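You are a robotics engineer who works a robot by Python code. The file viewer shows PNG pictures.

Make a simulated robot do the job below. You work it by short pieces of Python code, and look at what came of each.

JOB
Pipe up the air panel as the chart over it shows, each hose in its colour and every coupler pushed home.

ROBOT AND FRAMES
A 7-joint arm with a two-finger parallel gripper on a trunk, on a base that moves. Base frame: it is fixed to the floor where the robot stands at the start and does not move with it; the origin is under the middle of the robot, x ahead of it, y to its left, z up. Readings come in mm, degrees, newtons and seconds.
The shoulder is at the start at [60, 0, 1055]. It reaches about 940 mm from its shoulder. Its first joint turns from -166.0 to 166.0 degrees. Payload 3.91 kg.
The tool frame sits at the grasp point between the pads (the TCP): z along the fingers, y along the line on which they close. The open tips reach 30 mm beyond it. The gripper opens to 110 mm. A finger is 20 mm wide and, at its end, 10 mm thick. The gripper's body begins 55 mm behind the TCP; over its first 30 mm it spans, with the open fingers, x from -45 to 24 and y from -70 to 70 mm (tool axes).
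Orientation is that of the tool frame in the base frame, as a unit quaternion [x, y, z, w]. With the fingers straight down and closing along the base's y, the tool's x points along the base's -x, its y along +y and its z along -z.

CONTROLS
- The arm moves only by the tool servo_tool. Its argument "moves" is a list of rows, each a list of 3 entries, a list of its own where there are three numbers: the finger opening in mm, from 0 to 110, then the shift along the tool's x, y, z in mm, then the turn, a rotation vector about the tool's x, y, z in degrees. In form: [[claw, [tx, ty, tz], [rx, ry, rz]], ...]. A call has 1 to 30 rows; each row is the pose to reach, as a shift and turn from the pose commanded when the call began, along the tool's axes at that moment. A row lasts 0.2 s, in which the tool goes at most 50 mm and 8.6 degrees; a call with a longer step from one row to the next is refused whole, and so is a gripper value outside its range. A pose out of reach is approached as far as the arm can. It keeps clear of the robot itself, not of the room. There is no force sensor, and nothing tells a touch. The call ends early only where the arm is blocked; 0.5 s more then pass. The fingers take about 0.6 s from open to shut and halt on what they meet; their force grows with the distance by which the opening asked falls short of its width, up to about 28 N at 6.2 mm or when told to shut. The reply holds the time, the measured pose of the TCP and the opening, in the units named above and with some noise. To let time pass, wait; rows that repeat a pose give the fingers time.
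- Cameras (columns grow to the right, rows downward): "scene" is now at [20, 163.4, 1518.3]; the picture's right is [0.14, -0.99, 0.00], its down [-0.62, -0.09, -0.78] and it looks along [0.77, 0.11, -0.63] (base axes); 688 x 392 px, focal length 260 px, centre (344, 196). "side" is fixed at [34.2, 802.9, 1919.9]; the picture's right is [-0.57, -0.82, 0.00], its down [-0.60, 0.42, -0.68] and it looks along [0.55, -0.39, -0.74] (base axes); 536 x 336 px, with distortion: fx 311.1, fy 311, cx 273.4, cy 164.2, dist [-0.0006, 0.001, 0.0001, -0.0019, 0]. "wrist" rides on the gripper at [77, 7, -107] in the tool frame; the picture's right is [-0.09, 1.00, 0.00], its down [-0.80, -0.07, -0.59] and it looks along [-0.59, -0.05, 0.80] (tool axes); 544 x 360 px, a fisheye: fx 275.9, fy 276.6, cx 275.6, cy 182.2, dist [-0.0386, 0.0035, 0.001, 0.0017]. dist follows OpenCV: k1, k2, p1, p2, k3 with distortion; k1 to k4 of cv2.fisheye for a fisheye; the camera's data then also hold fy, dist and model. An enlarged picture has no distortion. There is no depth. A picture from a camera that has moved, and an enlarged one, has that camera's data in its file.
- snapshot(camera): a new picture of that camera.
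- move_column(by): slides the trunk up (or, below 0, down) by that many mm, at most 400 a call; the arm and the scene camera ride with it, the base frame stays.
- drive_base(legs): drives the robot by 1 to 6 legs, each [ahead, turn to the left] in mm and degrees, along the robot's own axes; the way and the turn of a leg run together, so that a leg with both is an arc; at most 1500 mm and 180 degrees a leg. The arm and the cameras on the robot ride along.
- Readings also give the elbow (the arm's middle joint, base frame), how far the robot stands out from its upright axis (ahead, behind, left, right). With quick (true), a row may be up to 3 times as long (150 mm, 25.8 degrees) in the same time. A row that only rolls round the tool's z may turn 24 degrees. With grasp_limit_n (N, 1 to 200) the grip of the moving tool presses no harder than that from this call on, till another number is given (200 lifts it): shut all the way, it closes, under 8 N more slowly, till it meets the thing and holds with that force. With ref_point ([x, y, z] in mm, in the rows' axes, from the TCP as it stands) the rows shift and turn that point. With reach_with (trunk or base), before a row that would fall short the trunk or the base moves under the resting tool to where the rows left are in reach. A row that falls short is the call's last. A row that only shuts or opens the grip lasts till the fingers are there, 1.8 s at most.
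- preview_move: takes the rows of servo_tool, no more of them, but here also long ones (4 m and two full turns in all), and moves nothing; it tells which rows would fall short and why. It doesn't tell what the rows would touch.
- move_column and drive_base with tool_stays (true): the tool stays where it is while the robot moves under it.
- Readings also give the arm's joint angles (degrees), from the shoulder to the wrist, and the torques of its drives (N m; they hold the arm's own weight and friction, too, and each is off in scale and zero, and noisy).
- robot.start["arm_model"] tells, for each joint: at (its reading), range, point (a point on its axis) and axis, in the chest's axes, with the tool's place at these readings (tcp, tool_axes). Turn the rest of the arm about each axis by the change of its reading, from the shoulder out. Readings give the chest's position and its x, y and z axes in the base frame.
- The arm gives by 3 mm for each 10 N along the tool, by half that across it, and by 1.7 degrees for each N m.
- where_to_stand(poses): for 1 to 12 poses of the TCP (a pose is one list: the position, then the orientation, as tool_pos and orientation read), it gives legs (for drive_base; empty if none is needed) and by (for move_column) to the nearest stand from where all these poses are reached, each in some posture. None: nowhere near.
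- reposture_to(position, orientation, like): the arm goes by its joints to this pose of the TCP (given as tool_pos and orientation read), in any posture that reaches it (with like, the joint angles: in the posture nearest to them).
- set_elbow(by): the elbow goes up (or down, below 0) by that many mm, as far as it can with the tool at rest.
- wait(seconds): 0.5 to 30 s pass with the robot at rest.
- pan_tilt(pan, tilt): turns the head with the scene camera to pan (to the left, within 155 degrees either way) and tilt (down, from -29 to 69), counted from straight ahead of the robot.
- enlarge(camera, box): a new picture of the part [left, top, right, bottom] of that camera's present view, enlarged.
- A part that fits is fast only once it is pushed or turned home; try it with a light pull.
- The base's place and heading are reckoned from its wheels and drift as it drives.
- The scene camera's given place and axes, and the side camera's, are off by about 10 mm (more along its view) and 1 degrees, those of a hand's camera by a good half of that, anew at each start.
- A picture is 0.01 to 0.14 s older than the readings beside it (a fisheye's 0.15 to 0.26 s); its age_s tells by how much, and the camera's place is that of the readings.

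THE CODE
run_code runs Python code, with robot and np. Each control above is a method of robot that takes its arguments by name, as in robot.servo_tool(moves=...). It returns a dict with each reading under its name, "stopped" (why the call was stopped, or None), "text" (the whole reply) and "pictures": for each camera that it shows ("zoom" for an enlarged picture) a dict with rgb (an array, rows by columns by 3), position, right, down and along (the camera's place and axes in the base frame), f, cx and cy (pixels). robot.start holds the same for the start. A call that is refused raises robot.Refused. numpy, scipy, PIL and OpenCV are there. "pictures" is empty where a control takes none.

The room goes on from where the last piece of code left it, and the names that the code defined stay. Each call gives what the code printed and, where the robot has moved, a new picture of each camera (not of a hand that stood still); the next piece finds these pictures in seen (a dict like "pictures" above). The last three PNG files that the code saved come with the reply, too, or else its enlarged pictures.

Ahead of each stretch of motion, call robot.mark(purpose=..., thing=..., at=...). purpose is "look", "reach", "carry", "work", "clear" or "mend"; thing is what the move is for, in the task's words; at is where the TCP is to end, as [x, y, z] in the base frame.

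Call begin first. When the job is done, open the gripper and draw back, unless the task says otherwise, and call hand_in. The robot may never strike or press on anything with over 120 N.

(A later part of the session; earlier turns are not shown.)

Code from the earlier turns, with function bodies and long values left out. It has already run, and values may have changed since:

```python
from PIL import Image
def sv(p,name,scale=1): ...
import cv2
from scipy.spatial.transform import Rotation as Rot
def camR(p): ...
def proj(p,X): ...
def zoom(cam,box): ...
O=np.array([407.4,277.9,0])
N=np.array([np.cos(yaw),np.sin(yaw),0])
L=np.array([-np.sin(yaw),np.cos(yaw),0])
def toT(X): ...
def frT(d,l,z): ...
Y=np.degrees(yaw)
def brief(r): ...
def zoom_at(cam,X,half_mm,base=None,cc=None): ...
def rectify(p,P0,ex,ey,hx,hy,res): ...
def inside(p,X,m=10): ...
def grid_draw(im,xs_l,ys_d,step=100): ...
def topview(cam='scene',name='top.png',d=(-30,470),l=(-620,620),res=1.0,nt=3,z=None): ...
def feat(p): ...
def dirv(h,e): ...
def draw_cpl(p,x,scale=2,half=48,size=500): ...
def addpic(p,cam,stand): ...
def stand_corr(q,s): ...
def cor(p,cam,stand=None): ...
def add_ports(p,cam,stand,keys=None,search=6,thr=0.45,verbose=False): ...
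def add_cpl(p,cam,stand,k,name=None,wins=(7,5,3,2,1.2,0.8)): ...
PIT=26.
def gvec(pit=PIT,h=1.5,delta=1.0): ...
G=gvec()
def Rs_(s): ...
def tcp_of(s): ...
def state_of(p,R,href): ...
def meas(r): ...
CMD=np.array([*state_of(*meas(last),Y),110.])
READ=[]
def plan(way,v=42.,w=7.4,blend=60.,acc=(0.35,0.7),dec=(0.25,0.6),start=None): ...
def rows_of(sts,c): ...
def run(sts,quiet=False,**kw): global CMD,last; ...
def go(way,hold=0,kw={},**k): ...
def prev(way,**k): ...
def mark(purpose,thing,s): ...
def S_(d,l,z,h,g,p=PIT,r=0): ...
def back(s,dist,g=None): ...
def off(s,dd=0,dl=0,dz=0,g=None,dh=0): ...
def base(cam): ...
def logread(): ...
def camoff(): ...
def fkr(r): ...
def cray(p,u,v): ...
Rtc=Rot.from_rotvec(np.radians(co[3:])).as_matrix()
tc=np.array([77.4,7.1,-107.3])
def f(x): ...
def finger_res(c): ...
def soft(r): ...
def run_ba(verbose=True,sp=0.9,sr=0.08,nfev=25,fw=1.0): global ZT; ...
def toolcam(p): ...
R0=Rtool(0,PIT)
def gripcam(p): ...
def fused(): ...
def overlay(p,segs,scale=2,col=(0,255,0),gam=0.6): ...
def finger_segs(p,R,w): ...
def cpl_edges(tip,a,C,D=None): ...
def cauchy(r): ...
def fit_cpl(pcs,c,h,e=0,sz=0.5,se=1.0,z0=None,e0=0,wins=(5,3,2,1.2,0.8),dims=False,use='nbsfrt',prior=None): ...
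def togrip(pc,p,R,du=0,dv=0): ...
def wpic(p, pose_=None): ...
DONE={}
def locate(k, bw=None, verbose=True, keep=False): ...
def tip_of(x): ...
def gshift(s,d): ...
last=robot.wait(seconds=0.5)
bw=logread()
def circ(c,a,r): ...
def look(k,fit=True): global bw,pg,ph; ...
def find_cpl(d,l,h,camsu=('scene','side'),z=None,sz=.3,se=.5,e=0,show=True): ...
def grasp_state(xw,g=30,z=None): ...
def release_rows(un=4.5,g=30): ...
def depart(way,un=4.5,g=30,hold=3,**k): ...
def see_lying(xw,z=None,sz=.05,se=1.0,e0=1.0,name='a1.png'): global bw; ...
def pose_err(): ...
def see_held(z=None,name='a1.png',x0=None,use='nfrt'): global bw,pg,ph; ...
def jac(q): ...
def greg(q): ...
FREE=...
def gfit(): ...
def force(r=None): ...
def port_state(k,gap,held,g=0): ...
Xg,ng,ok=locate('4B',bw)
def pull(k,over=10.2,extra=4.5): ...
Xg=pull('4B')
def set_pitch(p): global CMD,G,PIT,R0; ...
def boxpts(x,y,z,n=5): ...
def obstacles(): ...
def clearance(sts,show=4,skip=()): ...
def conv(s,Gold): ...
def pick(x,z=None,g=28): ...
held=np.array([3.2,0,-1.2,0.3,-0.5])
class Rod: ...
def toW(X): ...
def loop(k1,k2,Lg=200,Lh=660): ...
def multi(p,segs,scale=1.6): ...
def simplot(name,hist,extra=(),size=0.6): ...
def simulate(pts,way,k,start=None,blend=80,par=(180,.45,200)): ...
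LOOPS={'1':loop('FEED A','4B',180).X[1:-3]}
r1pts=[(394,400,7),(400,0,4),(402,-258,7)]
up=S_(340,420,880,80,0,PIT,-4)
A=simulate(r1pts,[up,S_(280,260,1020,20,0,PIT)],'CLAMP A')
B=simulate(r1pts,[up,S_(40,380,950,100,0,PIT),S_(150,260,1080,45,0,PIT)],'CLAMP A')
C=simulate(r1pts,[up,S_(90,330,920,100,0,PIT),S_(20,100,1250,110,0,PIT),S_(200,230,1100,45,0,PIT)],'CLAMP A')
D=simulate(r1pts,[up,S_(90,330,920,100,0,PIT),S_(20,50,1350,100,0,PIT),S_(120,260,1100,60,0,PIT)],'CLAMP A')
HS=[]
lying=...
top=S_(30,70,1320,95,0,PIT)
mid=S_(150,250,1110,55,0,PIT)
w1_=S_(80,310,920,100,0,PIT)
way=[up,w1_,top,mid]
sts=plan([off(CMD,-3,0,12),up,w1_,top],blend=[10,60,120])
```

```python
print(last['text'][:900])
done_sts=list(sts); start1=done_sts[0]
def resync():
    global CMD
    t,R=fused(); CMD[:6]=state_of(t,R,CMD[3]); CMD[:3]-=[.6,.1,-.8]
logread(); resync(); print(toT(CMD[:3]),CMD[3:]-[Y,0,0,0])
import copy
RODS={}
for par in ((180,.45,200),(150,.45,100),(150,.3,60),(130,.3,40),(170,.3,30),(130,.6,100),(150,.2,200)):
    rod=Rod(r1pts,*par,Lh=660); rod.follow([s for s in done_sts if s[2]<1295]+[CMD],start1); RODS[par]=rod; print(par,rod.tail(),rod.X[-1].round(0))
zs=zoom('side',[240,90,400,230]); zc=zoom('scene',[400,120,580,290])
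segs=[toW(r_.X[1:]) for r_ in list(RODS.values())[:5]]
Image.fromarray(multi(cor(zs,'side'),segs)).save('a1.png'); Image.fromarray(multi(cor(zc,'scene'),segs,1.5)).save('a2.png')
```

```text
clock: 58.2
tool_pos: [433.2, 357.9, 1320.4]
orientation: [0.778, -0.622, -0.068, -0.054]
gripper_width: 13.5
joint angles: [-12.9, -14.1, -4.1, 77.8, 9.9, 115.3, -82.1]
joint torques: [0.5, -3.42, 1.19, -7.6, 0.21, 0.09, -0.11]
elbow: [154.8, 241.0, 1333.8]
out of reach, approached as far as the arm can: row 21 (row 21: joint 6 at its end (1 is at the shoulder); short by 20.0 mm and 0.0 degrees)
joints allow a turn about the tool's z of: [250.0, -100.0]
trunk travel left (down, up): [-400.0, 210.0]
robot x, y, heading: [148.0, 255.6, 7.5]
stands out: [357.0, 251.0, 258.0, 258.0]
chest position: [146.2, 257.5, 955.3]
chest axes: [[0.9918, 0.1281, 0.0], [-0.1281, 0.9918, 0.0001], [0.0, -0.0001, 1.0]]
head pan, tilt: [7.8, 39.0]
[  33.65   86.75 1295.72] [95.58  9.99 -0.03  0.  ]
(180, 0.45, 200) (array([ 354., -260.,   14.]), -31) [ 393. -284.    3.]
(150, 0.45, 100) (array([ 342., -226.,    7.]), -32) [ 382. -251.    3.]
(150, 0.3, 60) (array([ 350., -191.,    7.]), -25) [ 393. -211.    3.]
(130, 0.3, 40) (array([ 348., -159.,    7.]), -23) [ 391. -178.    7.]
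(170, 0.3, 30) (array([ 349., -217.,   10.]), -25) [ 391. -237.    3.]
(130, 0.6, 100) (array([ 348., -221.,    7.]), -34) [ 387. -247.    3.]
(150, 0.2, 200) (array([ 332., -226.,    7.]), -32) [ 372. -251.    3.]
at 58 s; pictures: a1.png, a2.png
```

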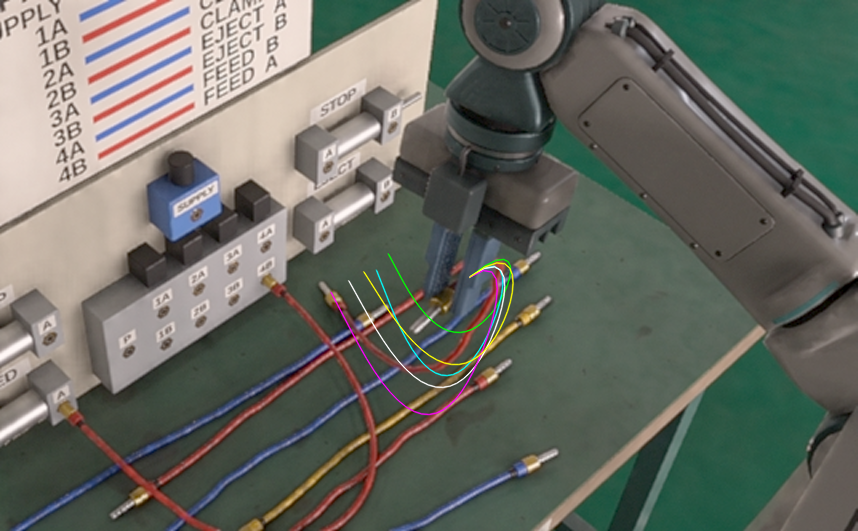

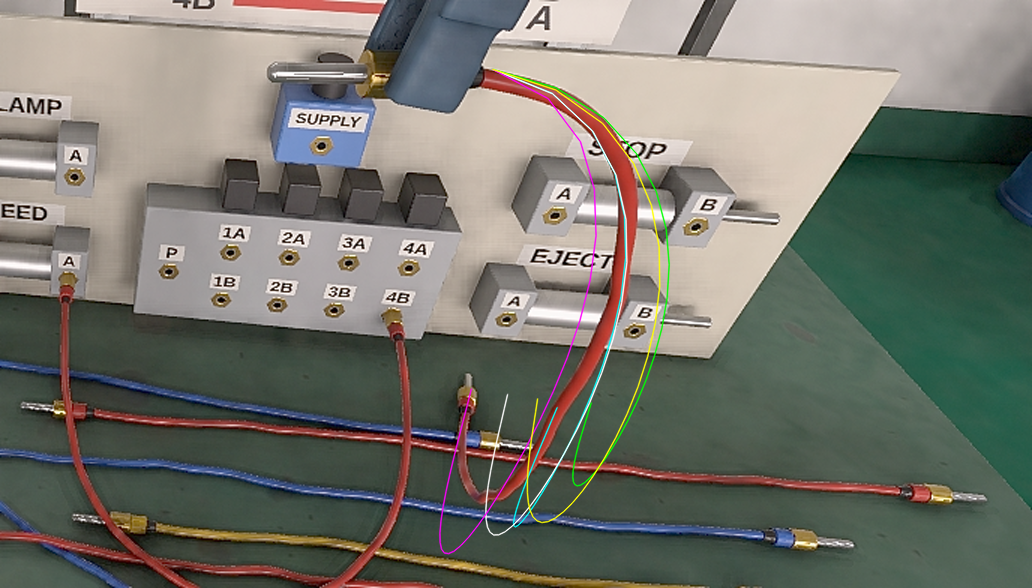

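```python
def rod_from(base_rod,par,tailc,tailh,tailz=(13,3)):
    rod=Rod([(0,0,0),(660,0,0)],*par,Lh=660); rod.X=base_rod.X.copy(); a=np.array([np.cos(np.radians(tailh)),np.sin(np.radians(tailh)),0])
    X0=rod.X.copy()
    for t in np.linspace(0,1,12)[1:]:
        fx={0:X0[0],1:X0[1]}
        for j,(s_,z) in enumerate(((-7,tailz[0]),(40,tailz[1]))):
            i=rod.m-3+2*j; fx[i]=X0[i]*(1-t)+t*(np.array([*tailc,z])+s_*a)
        rod.step(fx)
    return rod
def cont(rod0,way,k,blend=100):
    rod=copy.deepcopy(rod0); pre=port_state(k,10,np.zeros(5)); hm=port_state(k,-29,np.zeros(5))
    sts=list(plan(way+[off(pre,-25,0,5),pre],blend=blend))+[off(pre,20),hm]; h=[]; rod.follow(sts,CMD,keep=h,sub=4); h.append(rod.X.copy()); return h,(len(sts),*rod.tail())
R_=[rod_from(RODS[(150,.3,60)],par,(380,-173),-13) for par in ((150,.35,80),(150,.6,80),(170,.3,150))]
HS=[]
for way in ([S_(150,250,1110,55,0,PIT)],[S_(-20,330,1150,90,0,PIT),S_(200,260,1030,30,0,PIT)],[S_(-80,380,1150,100,0,PIT),S_(150,300,1000,50,0,PIT)],[S_(100,420,1150,90,0,PIT),S_(300,330,1020,50,0,PIT)],[S_(-60,200,1200,90,0,PIT),S_(200,400,1050,70,0,PIT)]):
    out=[cont(r_,way,'CLAMP A',blend=[100,100,20,20] if len(way)>1 else [100,20,20]) for r_ in R_]; HS.append(out[0][0]); print([o[1] for o in out])
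simplot('a1.png',HS,list(LOOPS.values())+lying)
```

```text
[(19, array([ 328., -228.,    7.]), -42), (19, array([ 368., -178.,    7.]), -21), (19, array([ 325., -242.,    7.]), -46)]
[(23, array([ 286., -196.,    7.]), -45), (23, array([ 339., -143.,    7.]), -27), (23, array([ 292., -223.,    7.]), -49)]
[(26, array([ 218., -224.,    7.]), -58), (26, array([ 293., -112.,    7.]), -27), (26, array([ 249., -253.,    7.]), -58)]
[(25, array([ 358., -163.,    7.]), -35), (25, array([ 352., -139.,    7.]), -51), (25, array([ 374., -205.,    7.]), -37)]
[(25, array([ 298., -197.,    7.]), -43), (25, array([ 346., -160.,    7.]), -31), (25, array([ 316., -215.,    7.]), -45)]
at 58 s; pictures: a1.png
```

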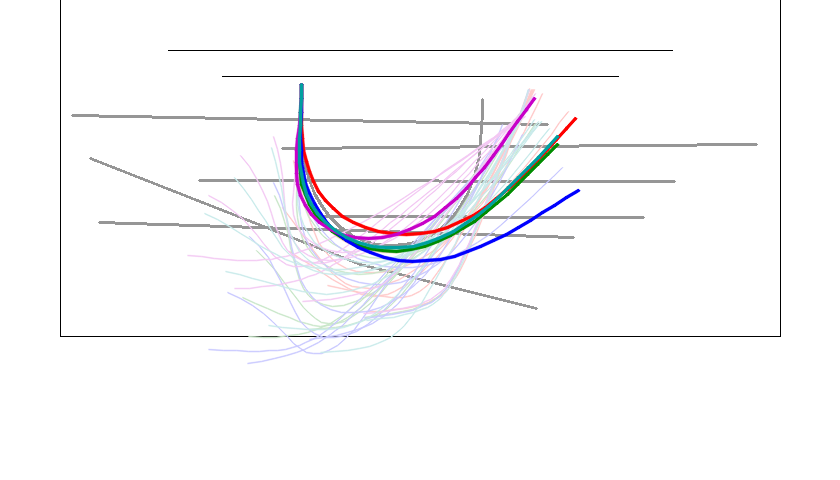

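```python
def approach(k,way,blend,gap=8,zheld=None,ret=False):
    global held,Xg,ng
    pre=port_state(k,gap,held); pre[:3]-=[.6,.3,-1.0]
    sts=plan(way+[off(pre,-25,0,4),pre],blend=list(blend)+[20]); clearance(sts[1:],3)
    r=run(list(sts)+[pre]*3); FREE.append((r['joint angles'],r['joint torques']))
    align(k)
def align(k,keep=True):
    global held,Xg,ng
    held=see_held(z=held[2],x0=held,name=None); Xg,ng,ok=locate(k,bw,keep=keep); print('port - tip',Xg-tip_of(held),'perr',pose_err())
    p=gripcam(zoom('wrist',[232,112,332,218])); a=dirv(held[3],held[4]); pts,_,_=cpl_edges(tip_of(held),a,p['position'])
    im=overlay(p,[circ(Xg,ng,3.8),circ(tip_of(held)-1.2*ng,ng,3.2)],1.1,gam=.8)
    for u in (proj(p,pts)+.5)*1.1-.5: cv2.circle(im,(int(u[0]*16),int(u[1]*16)),14,(0,255,255),-1,cv2.LINE_AA,4)
    Image.fromarray(im).save('a1.png')
mark('carry','red hose to CLAMP A',port_state('CLAMP A',0,held))
approach('CLAMP A',[S_(150,240,1110,55,0,PIT)],[100])
topview('scene','a2.png',l=(-620,300),nt=2)
```

```text
clear [((42.7, 15), ('finger', 'blkCLAMP A')), ((45.1, 15), ('finger', 'barrelCLAMP B')), ((56.0, 15), ('wrist', 'chart'))] of 16
t 62.5 stop None at [385.52 194.23 994.4 ] hpr [-0.34  9.88 -0.01] err [ 0.68 -3.3  -1.9 ] [-0.06 -0.12 -0.01] w 13.5 q [-15.0, 29.9, 5.3, 73.5, -6.5, 67.4, 21.9]
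held [ 2.89  0.02 -1.2   0.57 -0.25] 0.97 tip [38.89  0.37 -1.36]
ports ['CLAMP B', 'CLAMP A', 'FEED B', 'P', '1A', '1B', '2A', '2B', '3A', '3B', '4A', 'EJECT A'] corr [ 0.06 -0.46 -0.44 -0.02  0.01 -0.06] port in grip [47.45  3.84 -1.06] axis h,e [-0.03  0.02]
port - tip [8.56 3.46 0.3 ] perr [ 1.4  -3.43 -1.42]
at 63 s; pictures: scene, wrist, side, a1.png, a2.png
```

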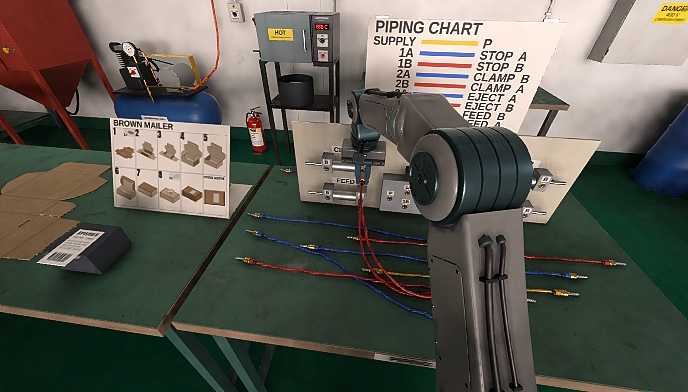

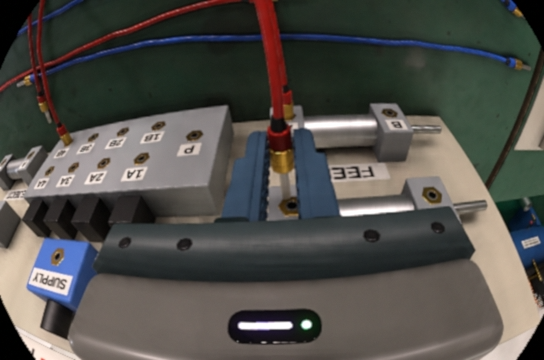

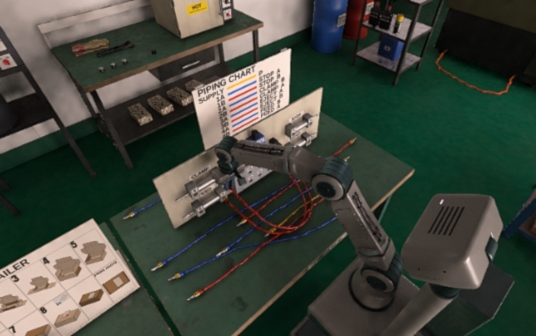

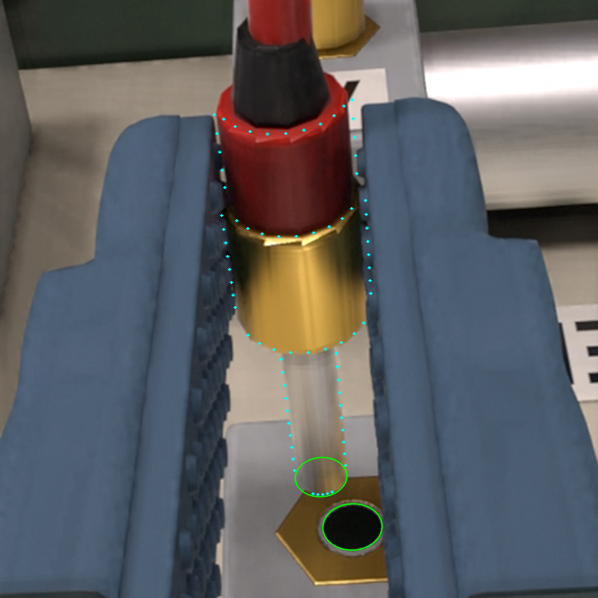

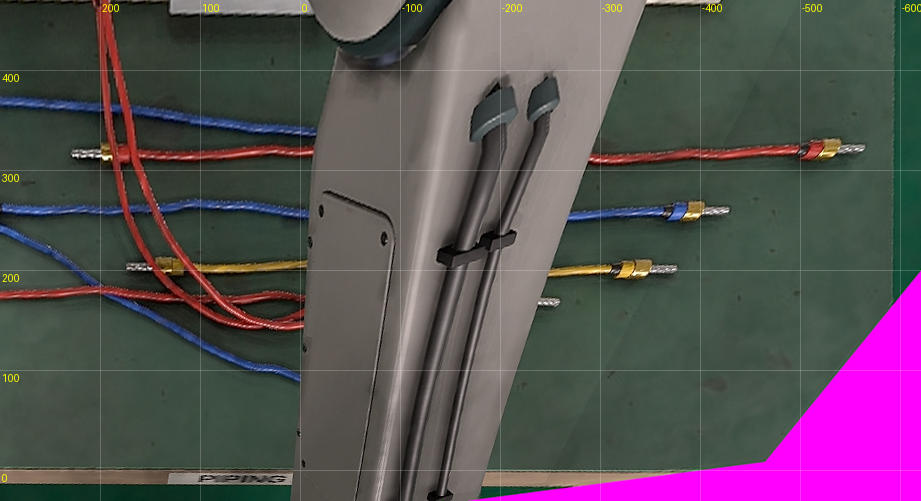

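```python
CMD[:3]+=0.4*N-3.2*L
def start_in(k,dz=0.,depth=7):
    global held,Xg,ng
    mark('work','push the coupler into '+k,port_state(k,-30,held)); d=Xg-tip_of(held)
    ss=[gshift(CMD,[a,d[1],d[2]+dz]) for a in (d[0]-6,d[0]-2,d[0]+2.5,d[0]+depth,d[0]+depth,d[0]+depth)]
    r=run(ss); check(k,3.8)
def check(k,rad=10):
    global Xg,ng,xh
    xh=see_held(z=held[2],x0=held,name=None,use='fr'); Xg,ng,ok=locate(k,bw); print('perr',toT(O+pose_err()),'F',force())
    p=gripcam(zoom('wrist',[245,122,320,200])); Image.fromarray(overlay(p,[circ(Xg,ng,rad)],1,gam=.8)).save('a1.png')
start_in('CLAMP A')
```

```text
t 63.8 stop None at [401.43 198.49 994.92] hpr [-0.34 10.   -0.02] err [ 0.61  0.77 -1.68] [-0.05  0.   -0.02] w 13.5 q [-15.2, 32.6, 5.2, 69.1, -6.6, 69.1, 21.7]
held [ 2.88 -0.06 -1.2   0.17  0.21] 0.98 tip [38.88  0.05 -1.07]
ports ['CLAMP B', 'FEED B', 'P', '1A', '1B', '2A', '2B', '3A', '3B', '4A'] corr [-0.37 -0.6  -0.74  0.02 -0.   -0.07] port in grip [32.68  0.13 -1.16] axis h,e [0.   0.02]
perr [ 0.19  0.32 -1.67] F [-0.15 -1.14  1.32]
at 64 s; pictures: scene, wrist, side, a1.png
```

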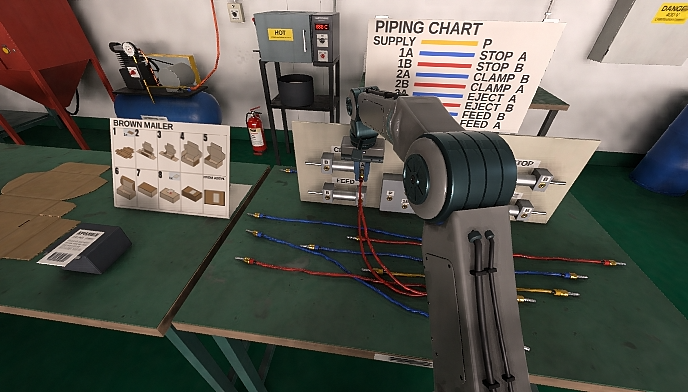

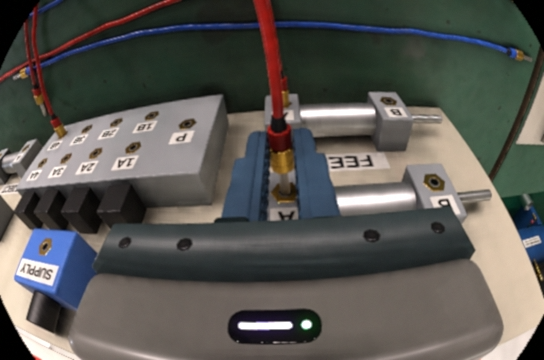

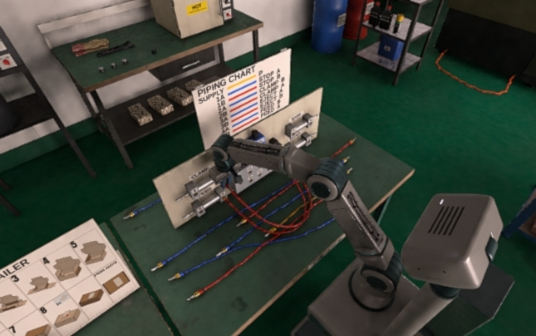

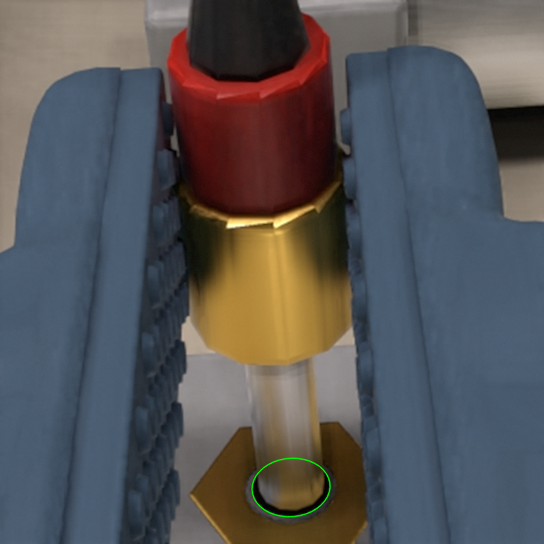

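```python
def push(k,over=10.):
    rem=Xg[0]-(held[0]+6.5); tot=rem+over
    ss=[gshift(CMD,[a,0,0]) for a in (rem*.3,rem*.65,rem,rem+over*.5,rem+over*.85,tot,tot,tot)]
    r=run(ss); check(k); print('port x - collar front',Xg[0]-(xh[0]+6))
push('CLAMP A')
```

```text
t 65.5 stop None at [425.61 197.23 995.8 ] hpr [-0.47  8.73 -0.16] err [-8.51 -0.32 -0.79] [-0.18 -1.27 -0.16] w 13.5 q [-14.8, 38.6, 5.1, 58.9, -6.4, 74.8, 20.5]
held [ 3.06  0.18 -1.2   0.48  0.98] 0.93 tip [39.06  0.48 -0.58]
ports ['CLAMP B', 'FEED B', 'P', '1A', '1B', '2A', '2B', '3A', '3B', '4A'] corr [ 0.27 -0.36  0.05 -0.01 -0.   -0.08] port in grip [ 8.26 -0.25 -1.5 ] axis h,e [0.11 1.34]
perr [-9.48  0.2  -0.84] F [-24.8  -5.3   1. ]
port x - collar front -0.8016985830248977
at 66 s; pictures: scene, wrist, side, a1.png
```

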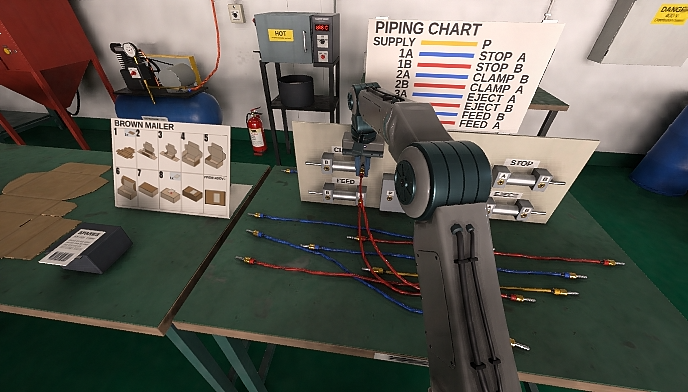

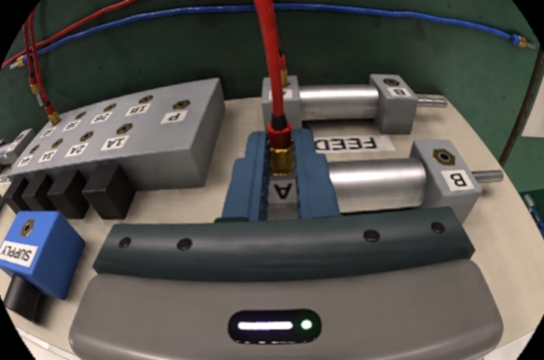

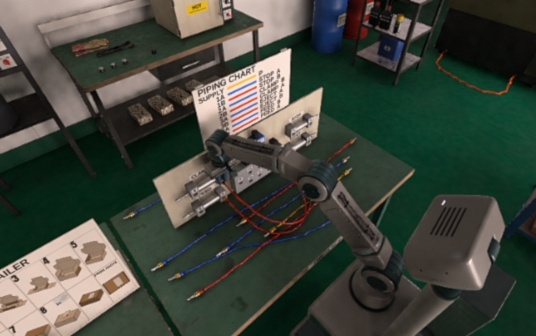

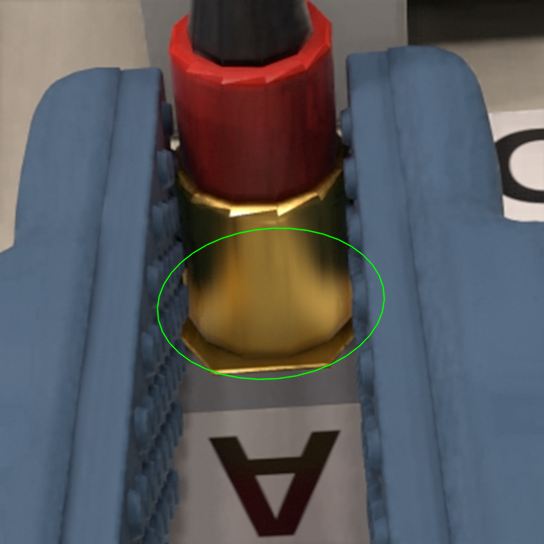

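```python
def pull(k,extra=4.5):
    over=max(0,-(pose_err()@N)+0.5)
    mark('work','light pull on the coupler in '+k,gshift(CMD,[-over-extra,0,0])); x0=Xg[0]
    ss=[gshift(CMD,[-d,0,0]) for d in (over*.6,over+1,over+extra,over+extra,over+extra)]
    r=run(ss); check(k); print('moved out',Xg[0]-x0)
pull('CLAMP A')
topview('side','a2.png',l=(-450,300),nt=2)
```

```text
t 66.6 stop None at [424.52 198.59 993.24] hpr [-0.33 10.69  0.05] err [ 4.89  0.97 -3.35] [-0.04  0.69  0.05] w 13.4 q [-14.9, 36.0, 5.0, 63.3, -6.7, 70.7, 20.8]
held [ 2.7   0.12 -1.2   0.36  0.16] 0.93 tip [38.7   0.35 -1.1 ]
ports ['CLAMP B', 'FEED B', 'P', '1A', '1B', '2A', '2B', '3A', '3B', '4A'] corr [-0.55  0.12 -0.92  0.04  0.01 -0.05] port in grip [ 8.23 -0.02 -1.27] axis h,e [-0.03 -0.68]
perr [ 5.53  0.63 -2.27] F [13.49  2.28  2.53]
moved out -0.03296740716085367
at 67 s; pictures: scene, wrist, side, a1.png, a2.png
```

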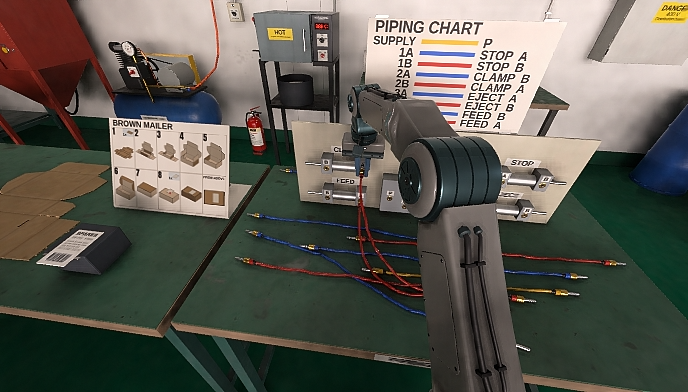

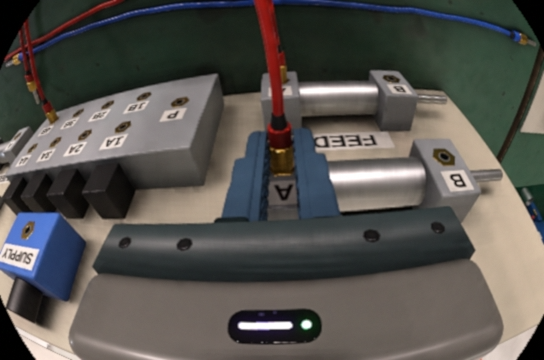

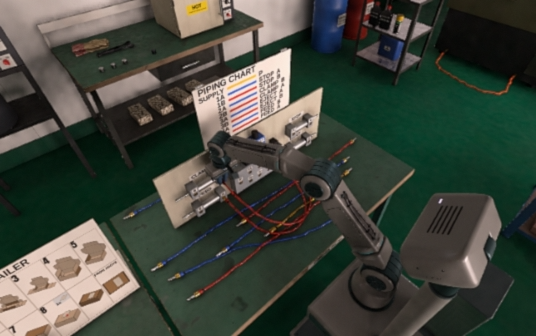

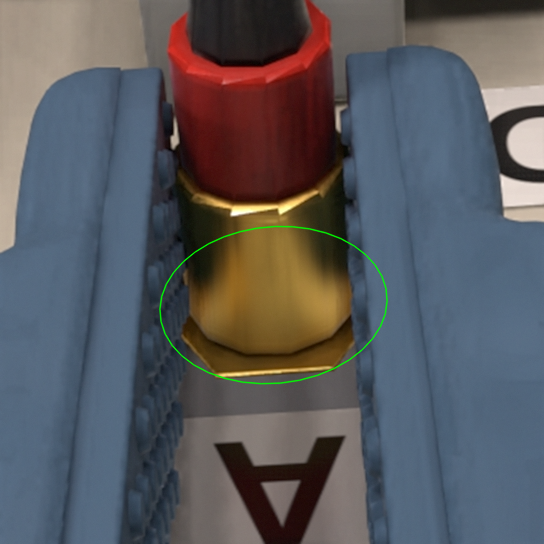

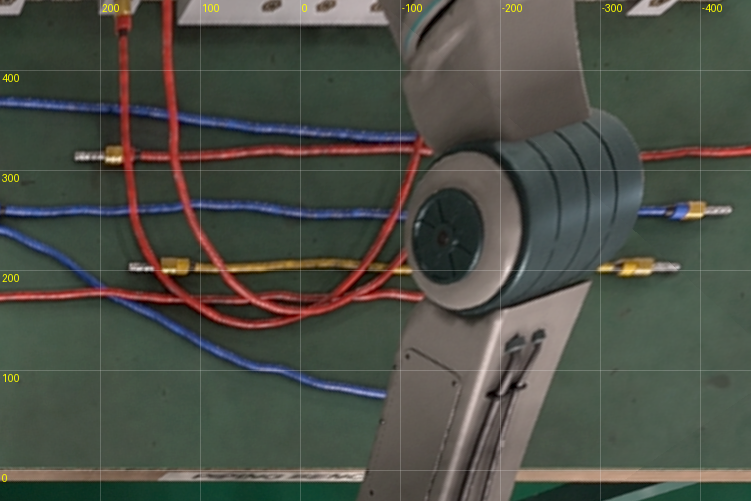

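```python
DONE['CLAMP A']='red'
topview('wrist','a1.png',d=(250,470),l=(-330,0),res=0.5,nt=1)
p=zoom('wrist',[0,30,90,140]); sv(p,'a2.png',1.2)
```

```text
at 67 s; pictures: a1.png, a2.png
```

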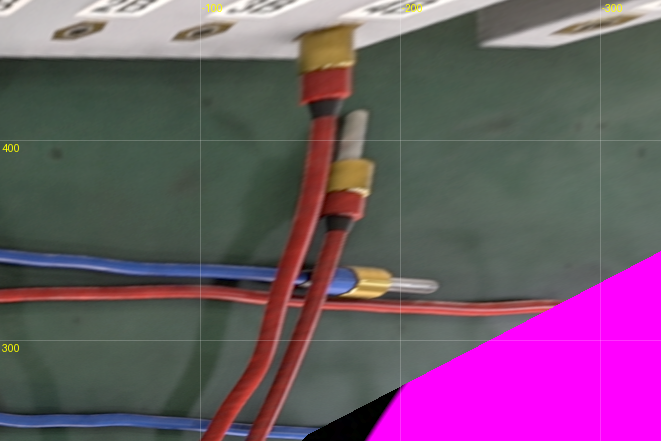

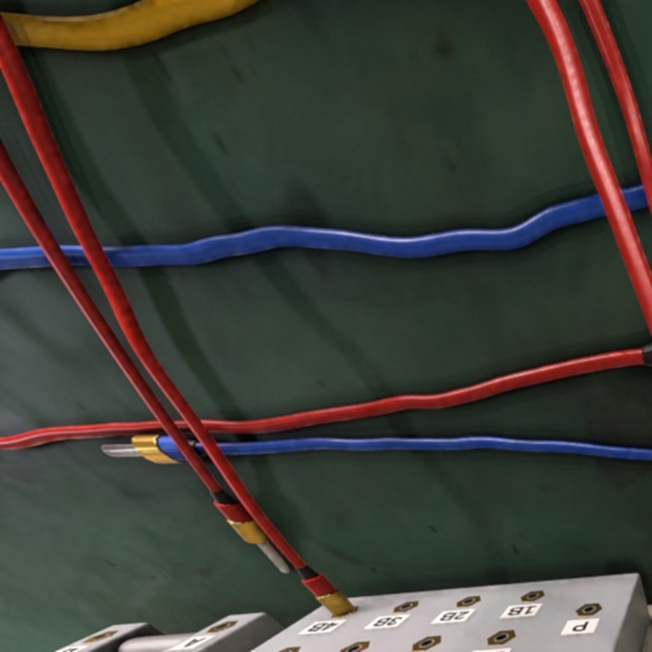

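```python
c=frT(380,-174,829); pA=cor(wpic(zoom_at('wrist',c,50,wpic(base('wrist')))),'wrist')
xw,q=fit_cpl([pA],c,Y-10,-5,sz=2,se=5,e0=-5,wins=(5,3,2,1),use='nft'); print(toT(xw[:3]),xw[3]-Y,xw[4],q)
def leave(newpit=26,g=30):
    un=max(0,pose_err()@N-0.5); rr=release_rows(un,g); a=back(rr[-1],45); Gold=G.copy(); set_pitch(newpit)
    return [conv(s,Gold) for s in rr],conv(a,Gold)
rr,a=leave(26); GT=np.array([2.5,0,0.7])
tgt=grasp_state(xw,28,829); pre=back(tgt,45,30); ab=back(tgt,130,30)
sts=plan([a,off(a,dd=-70,dz=30,dl=-50),ab,pre],start=rr[-1],blend=[25,70,50]); clearance(list(sts[3:])+[tgt],4)
mark('reach','other end of the red hose',tgt)
r=run(rr+list(sts)+[pre]*3); FREE.append((r['joint angles'],r['joint torques']))
bw=logread(); pB=cor(wpic(zoom_at('wrist',xw[:3],42,wpic(bw))),'wrist')
x,q=fit_cpl([pB,pA],xw[:3],xw[3],xw[4],sz=10,se=10,e0=-5,wins=(5,3,2,1),use=['nbsfrt','nft']); print(toT(x[:3]),x[3]-Y,x[4],q)
pS=cor(zoom_at('side',x[:3],50),'side'); pC=cor(zoom_at('scene',x[:3],50),'scene')
Image.fromarray(np.hstack([draw_cpl(p,x,size=380) for p in (pA,pB,pS,pC)])).save('a1.png')
```

```text
[ 380.62 -175.23  829.  ] -15.562140888075636 -4.45909578804503 1.0
clear [((36.0, 12), ('finger', 'cpl4B')), ((38.5, 12), ('body', 'cpl4B')), ((47.3, 12), ('finger', 'manifold')), ((50.1, 12), ('bulge', 'manifold'))] of 13
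t 70.7 stop None at [ 356.79 -169.08  866.65] hpr [-16.03  26.    -0.3 ] err [-2.42  0.19 -2.09] [-0.47  0.   -0.3 ] w 30.6 q [15.7, 25.1, -3.6, 107.2, 6.5, 21.9, -7.9]
[ 380.27 -169.64  827.09] -18.911836012533147 -5.043161834148176 0.9631901840490797
at 71 s; pictures: scene, wrist, side, a1.png
```

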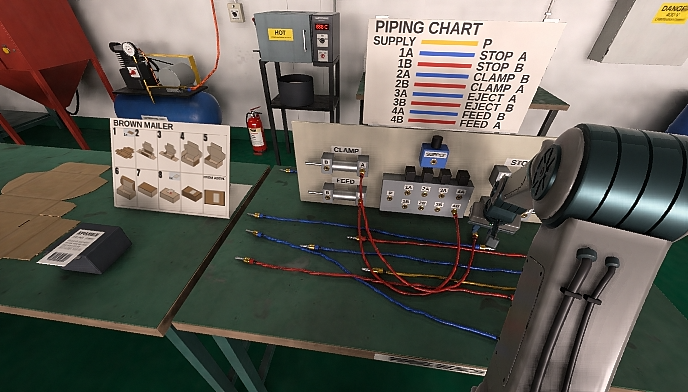

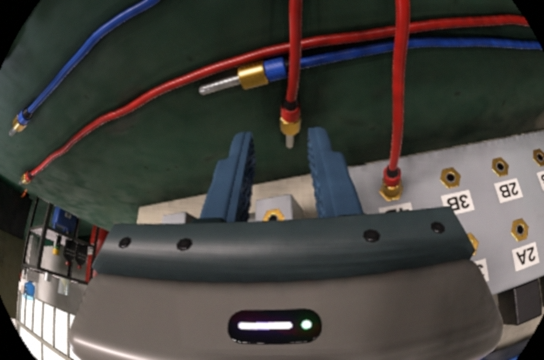

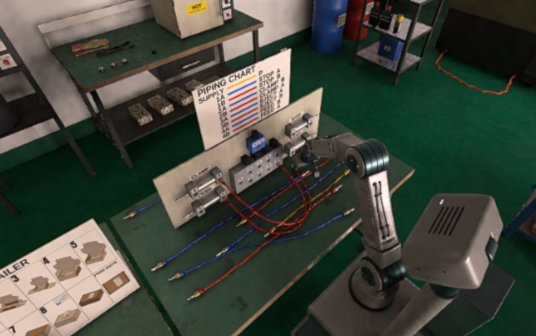

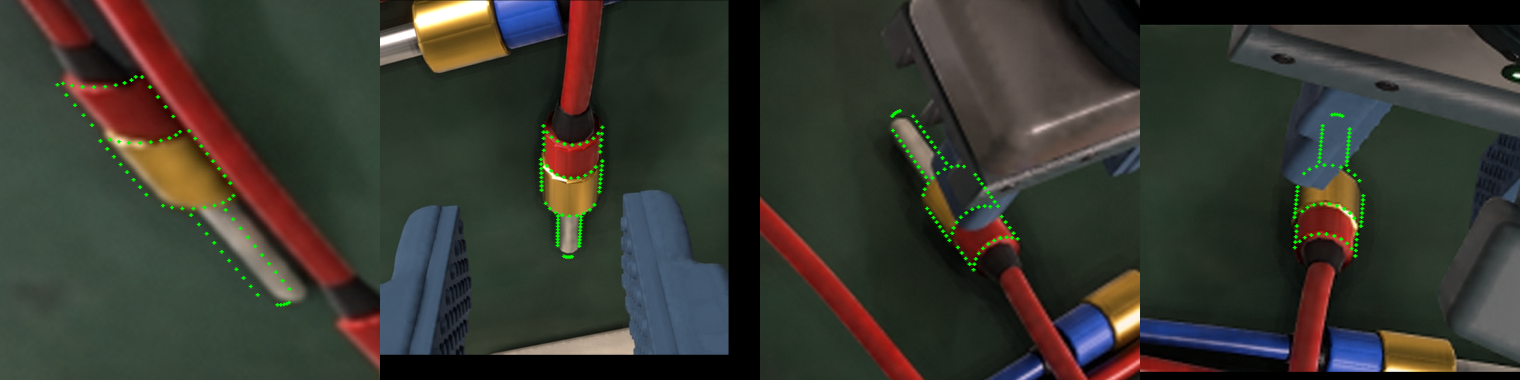

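```python
def trim(k=0.6,sag=(0.3,0,-1.6)):
    t,R=fused(); m=state_of(t,R,CMD[3]); e=m-CMD[:6]; e[:3]-=sag; CMD[:6]+=k*e*[1,1,.5,1,.5,.7]; print('trim',e)
trim()
x,q=fit_cpl([pB,pS,pC],x[:3],x[3],-6,z0=827.6,sz=1,se=2,e0=-6.5,wins=(2,1),use=['nbsfrt','t','e']); print(toT(x[:3]),x[3]-Y,x[4],q)
def pick(x,g=28,tilt=False,zc=None):
    s=np.array([*x[:3],x[3],PIT+(x[4] if tilt else 0),round(CMD[5]),g],float)
    if zc is not None: s[2]=zc
    t=gshift(s,-GT); e=pose_err(); t[:2]-=0.5*e[:2]; t[2]-=0.7
    c=t.copy(); c[6]=0
    r=run(list(plan([t],v=22))+[t,c,c,c]); return r
GT=np.array([2.5,0,1.2]); r=pick(x,tilt=True)
t,R=fused(); zrel=(R0@R.T@(x[:3]-t)-R0@G); print('expected in grip',zrel)
held=see_held(z=zrel[2]); print(pose_err(),force())
```

```text
trim [-3.01 -0.36 -0.15 -0.49  0.02 -0.24]
[ 378.78 -169.21  827.92] -18.678963937175265 -6.6137609060365765 0.9253112033195021
t 72.9 stop None at [ 376.33 -168.36  824.35] hpr [-18.66  19.79   0.03] err [-0.43 -0.01 -1.97] [0.02 0.41 0.03] w 13.3 q [12.8, 33.1, -6.0, 99.6, 5.9, 27.8, -3.2]
expected in grip [  9.58   2.18 -10.33]
held [  6.56   0.42 -10.33   2.26  -1.8 ] 0.85 tip [ 42.51   1.84 -11.47]
[-0.9   0.03 -1.66] [ 1.08 -0.86  1.89]
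at 73 s; pictures: scene, wrist, side, a1.png
```

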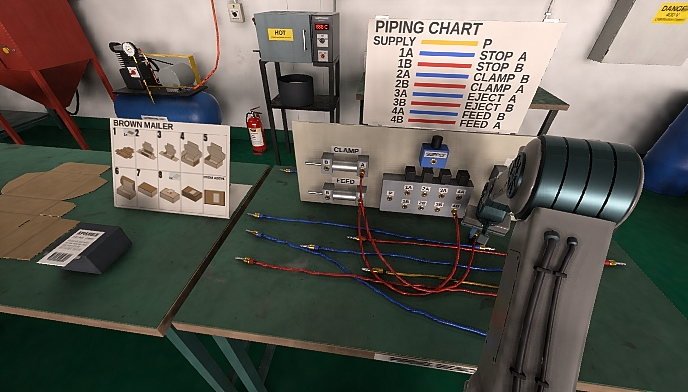

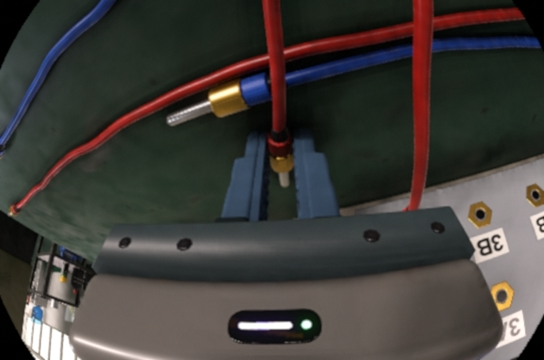

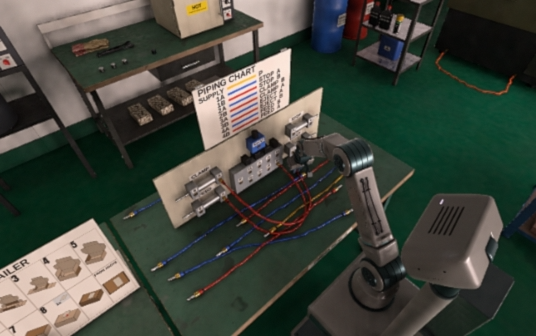

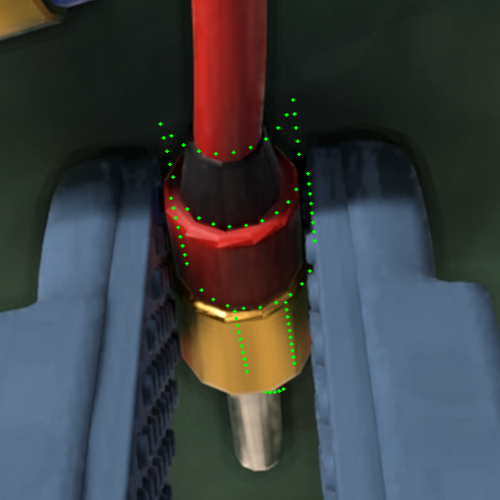

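```python
def fused():
    p,R=meas(last); pf,Rf=fkr(last)
    if not (READ and np.allclose(READ[-1][0],p)): logread()
    w=READ[-1][2]; Rw=camR(w).T@Rtc.T; pw_=w['position']-Rw@tc
    Rm=Rot.from_matrix([R,Rf,Rw]).mean().as_matrix(); return (p+pf+pw_)/3,Rm
def ingrip(x):
    t,R=fused(); return R0@R.T@(x[:3]-t)-R0@G
zrel=ingrip(x); print(zrel)
held=see_held(z=zrel[2]); 
held=see_held(z=min(zrel[2],2.2),x0=held)
pC=cor(zoom_at('scene',x[:3],45),'scene'); pS=cor(zoom_at('side',x[:3],45),'side'); p,R=fused()
Image.fromarray(overlay(pC,finger_segs(p,R,13.4),1.2)).save('a2.png'); Image.fromarray(overlay(pS,finger_segs(p,R,13.4),1.2)).save('a3.png')
```

```text
[ 2.71 -0.01  3.58]
held [ 1.51  0.09  3.58 -0.58 -1.23] 0.94 tip [37.5  -0.28  2.81]
held [ 3.88  0.01  2.2  -0.57 -1.22] 0.94 tip [39.87 -0.34  1.44]
at 73 s; pictures: a1.png, a2.png, a3.png
```

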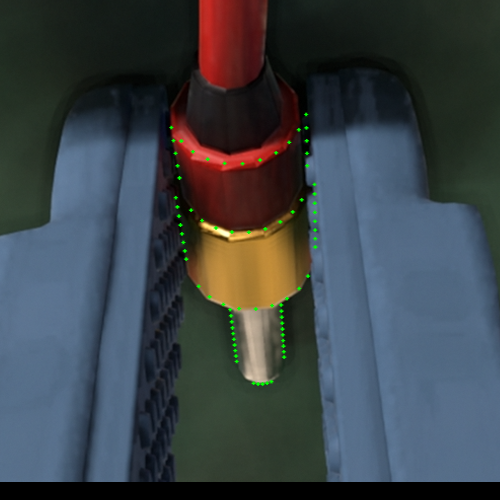

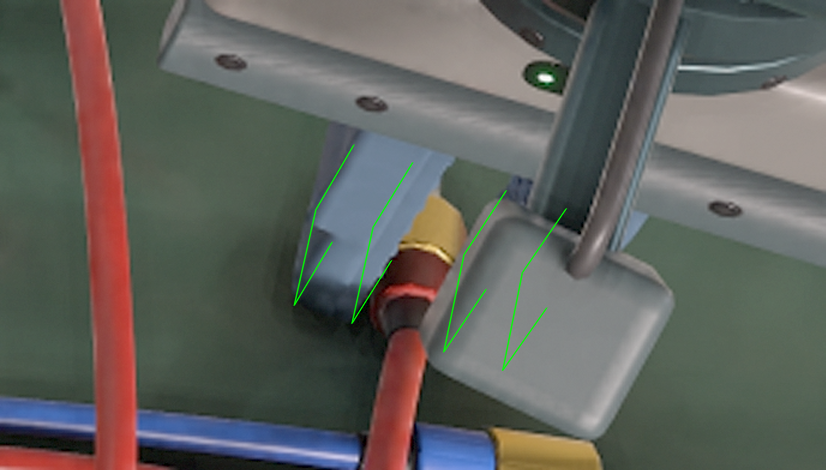

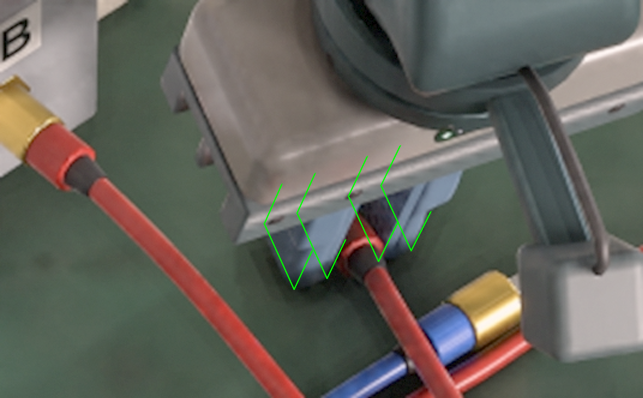

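```python
held=see_held(z=3.0,x0=held,name=None)
sv(zoom_at('scene',frT(170,-10,830),110),'a1.png',1.2)
```

```text
held [ 2.52  0.08  3.   -0.63 -1.41] 0.94 tip [38.51 -0.31  2.11]
at 73 s; pictures: a1.png
```

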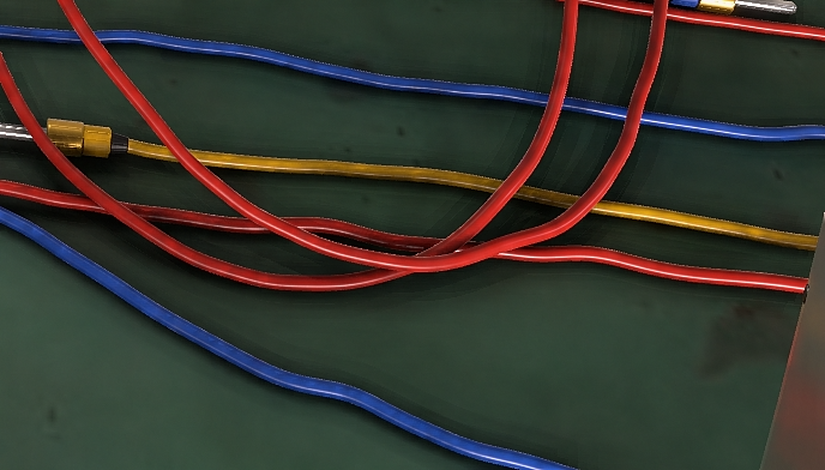

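```python
mark('carry','red hose to 2B',port_state('2B',0,held))
approach('2B',[S_(352,-162,935,-12,0,24),S_(345,-5,925,0,0)],[60,50])
```

```text
clear [((39.6, 0), ('finger', 'cpl4B')), ((42.4, 8), ('finger', 'manifold')), ((47.8, 8), ('bulge', 'manifold'))] of 9
t 75.6 stop None at [385.37   0.06 867.73] hpr [-0.12 25.92 -0.2 ] err [ 0.84 -0.8  -1.93] [ 0.17 -0.08 -0.2 ] w 13.3 q [1.5, 25.1, 0.0, 107.1, 0.9, 21.8, -1.9]
held [ 2.4  -0.01  3.   -0.15 -1.07] 0.92 tip [38.39 -0.1   2.33]
ports ['1B', '2B', '3B', 'EJECT A'] corr [ 0.29 -0.64  0.35  0.02  0.03 -0.02] port in grip [46.42 -0.18  3.97] axis h,e [-0.13  0.01]
port - tip [ 8.03 -0.08  1.64] perr [ 0.76 -0.32 -2.07]
at 76 s; pictures: scene, wrist, side, a1.png
```

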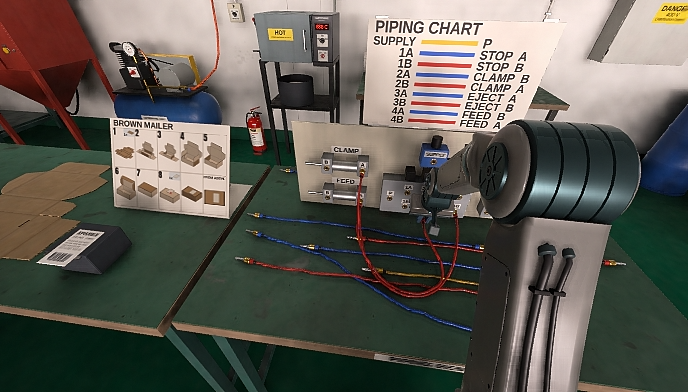

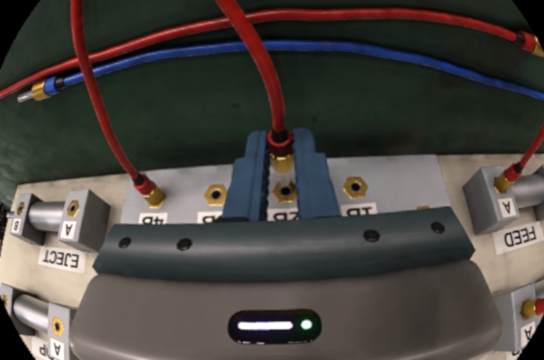

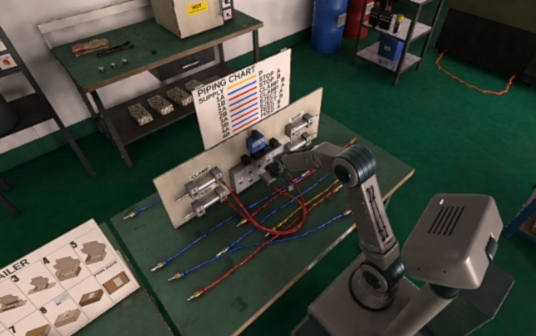

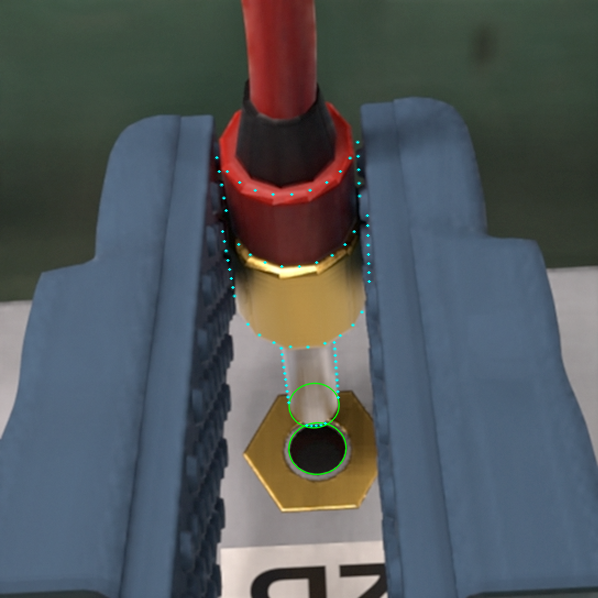

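```python
start_in('2B')
```

```text
t 76.9 stop None at [400.74   0.52 868.63] hpr [-0.09 25.92 -0.09] err [ 1.18 -0.2  -2.67] [ 0.19 -0.08 -0.09] w 13.3 q [1.5, 26.7, 0.0, 103.9, 0.9, 23.3, -1.9]
held [ 2.5   0.03  3.    0.26 -0.75] 0.98 tip [38.49  0.19  2.53]
ports ['P', '1B', '3B', 'EJECT A'] corr [ 0.01 -0.65 -0.04  0.01 -0.   -0.06] port in grip [31.57 -0.07  2.03] axis h,e [-0.17 -0.03]
perr [ 0.89 -0.07 -1.99] F [ 2.2  -0.28  1.92]
at 77 s; pictures: scene, wrist, side, a1.png
```

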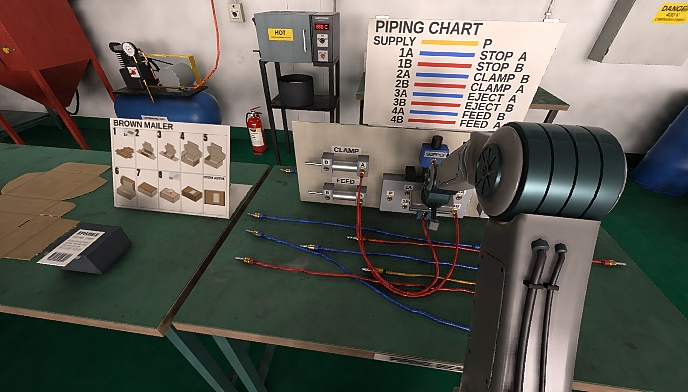

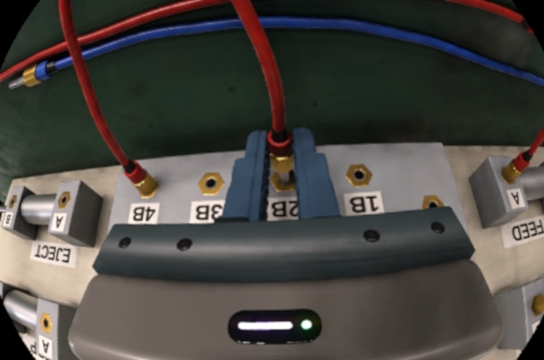

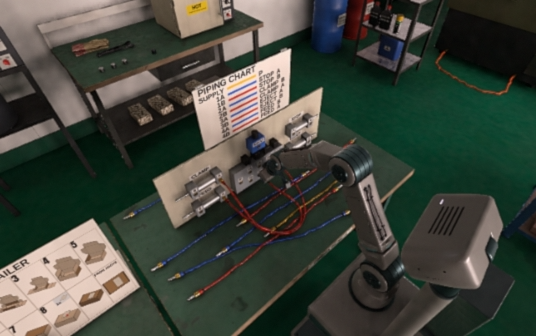

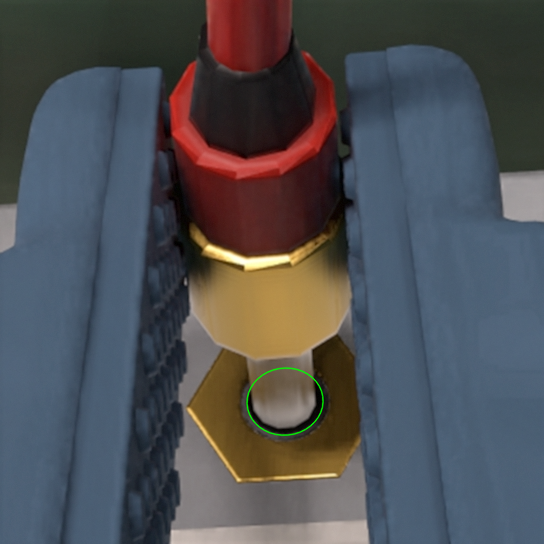

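```python
push('2B'); import shutil; shutil.copy('a1.png','a0.png')
pull('2B')
Image.fromarray(np.hstack([np.array(Image.open(n)) for n in ('a0.png','a1.png')])).resize((800,400)).save('a1.png')
topview('scene','a2.png'); topview('side','a3.png')
```

```text
t 78.7 stop None at [423.51   1.3  869.72] hpr [-0.36 24.52 -0.18] err [-8.72  0.75 -1.58] [-0.07 -1.48 -0.18] w 13.3 q [1.1, 30.4, -0.3, 97.4, 0.7, 27.6, -1.4]
held [ 2.31 -0.08  3.   -0.    0.16] 0.93 tip [38.31 -0.08  3.1 ]
ports ['P', '1B', '3B', 'EJECT A'] corr [-0.02 -1.52  0.03  0.04  0.03 -0.06] port in grip [ 8.82 -0.17  2.71] axis h,e [0.01 1.36]
perr [-8.68  0.06 -1.59] F [-23.38  -1.13   2.11]
port x - collar front 0.5089046110137616
t 79.8 stop None at [423.49   0.5  867.97] hpr [-0.34 26.06 -0.16] err [ 4.94 -0.12 -3.33] [-0.05  0.06 -0.16] w 13.3 q [1.3, 29.4, -0.2, 99.6, 0.8, 24.8, -1.6]
held [ 2.5  -0.12  3.    0.16  0.47] 0.95 tip [38.5  -0.03  3.3 ]
ports ['P', '1B', '3B', 'EJECT A'] corr [ 0.66 -0.37 -0.22  0.01  0.06 -0.06] port in grip [ 8.84 -0.16  3.19] axis h,e [-0.02 -0.17]
perr [ 4.6  -0.74 -3.54] F [11.06 -1.22 -1.02]
moved out 0.014633449243234509
at 80 s; pictures: scene, wrist, side, a1.png, a2.png, a3.png
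```

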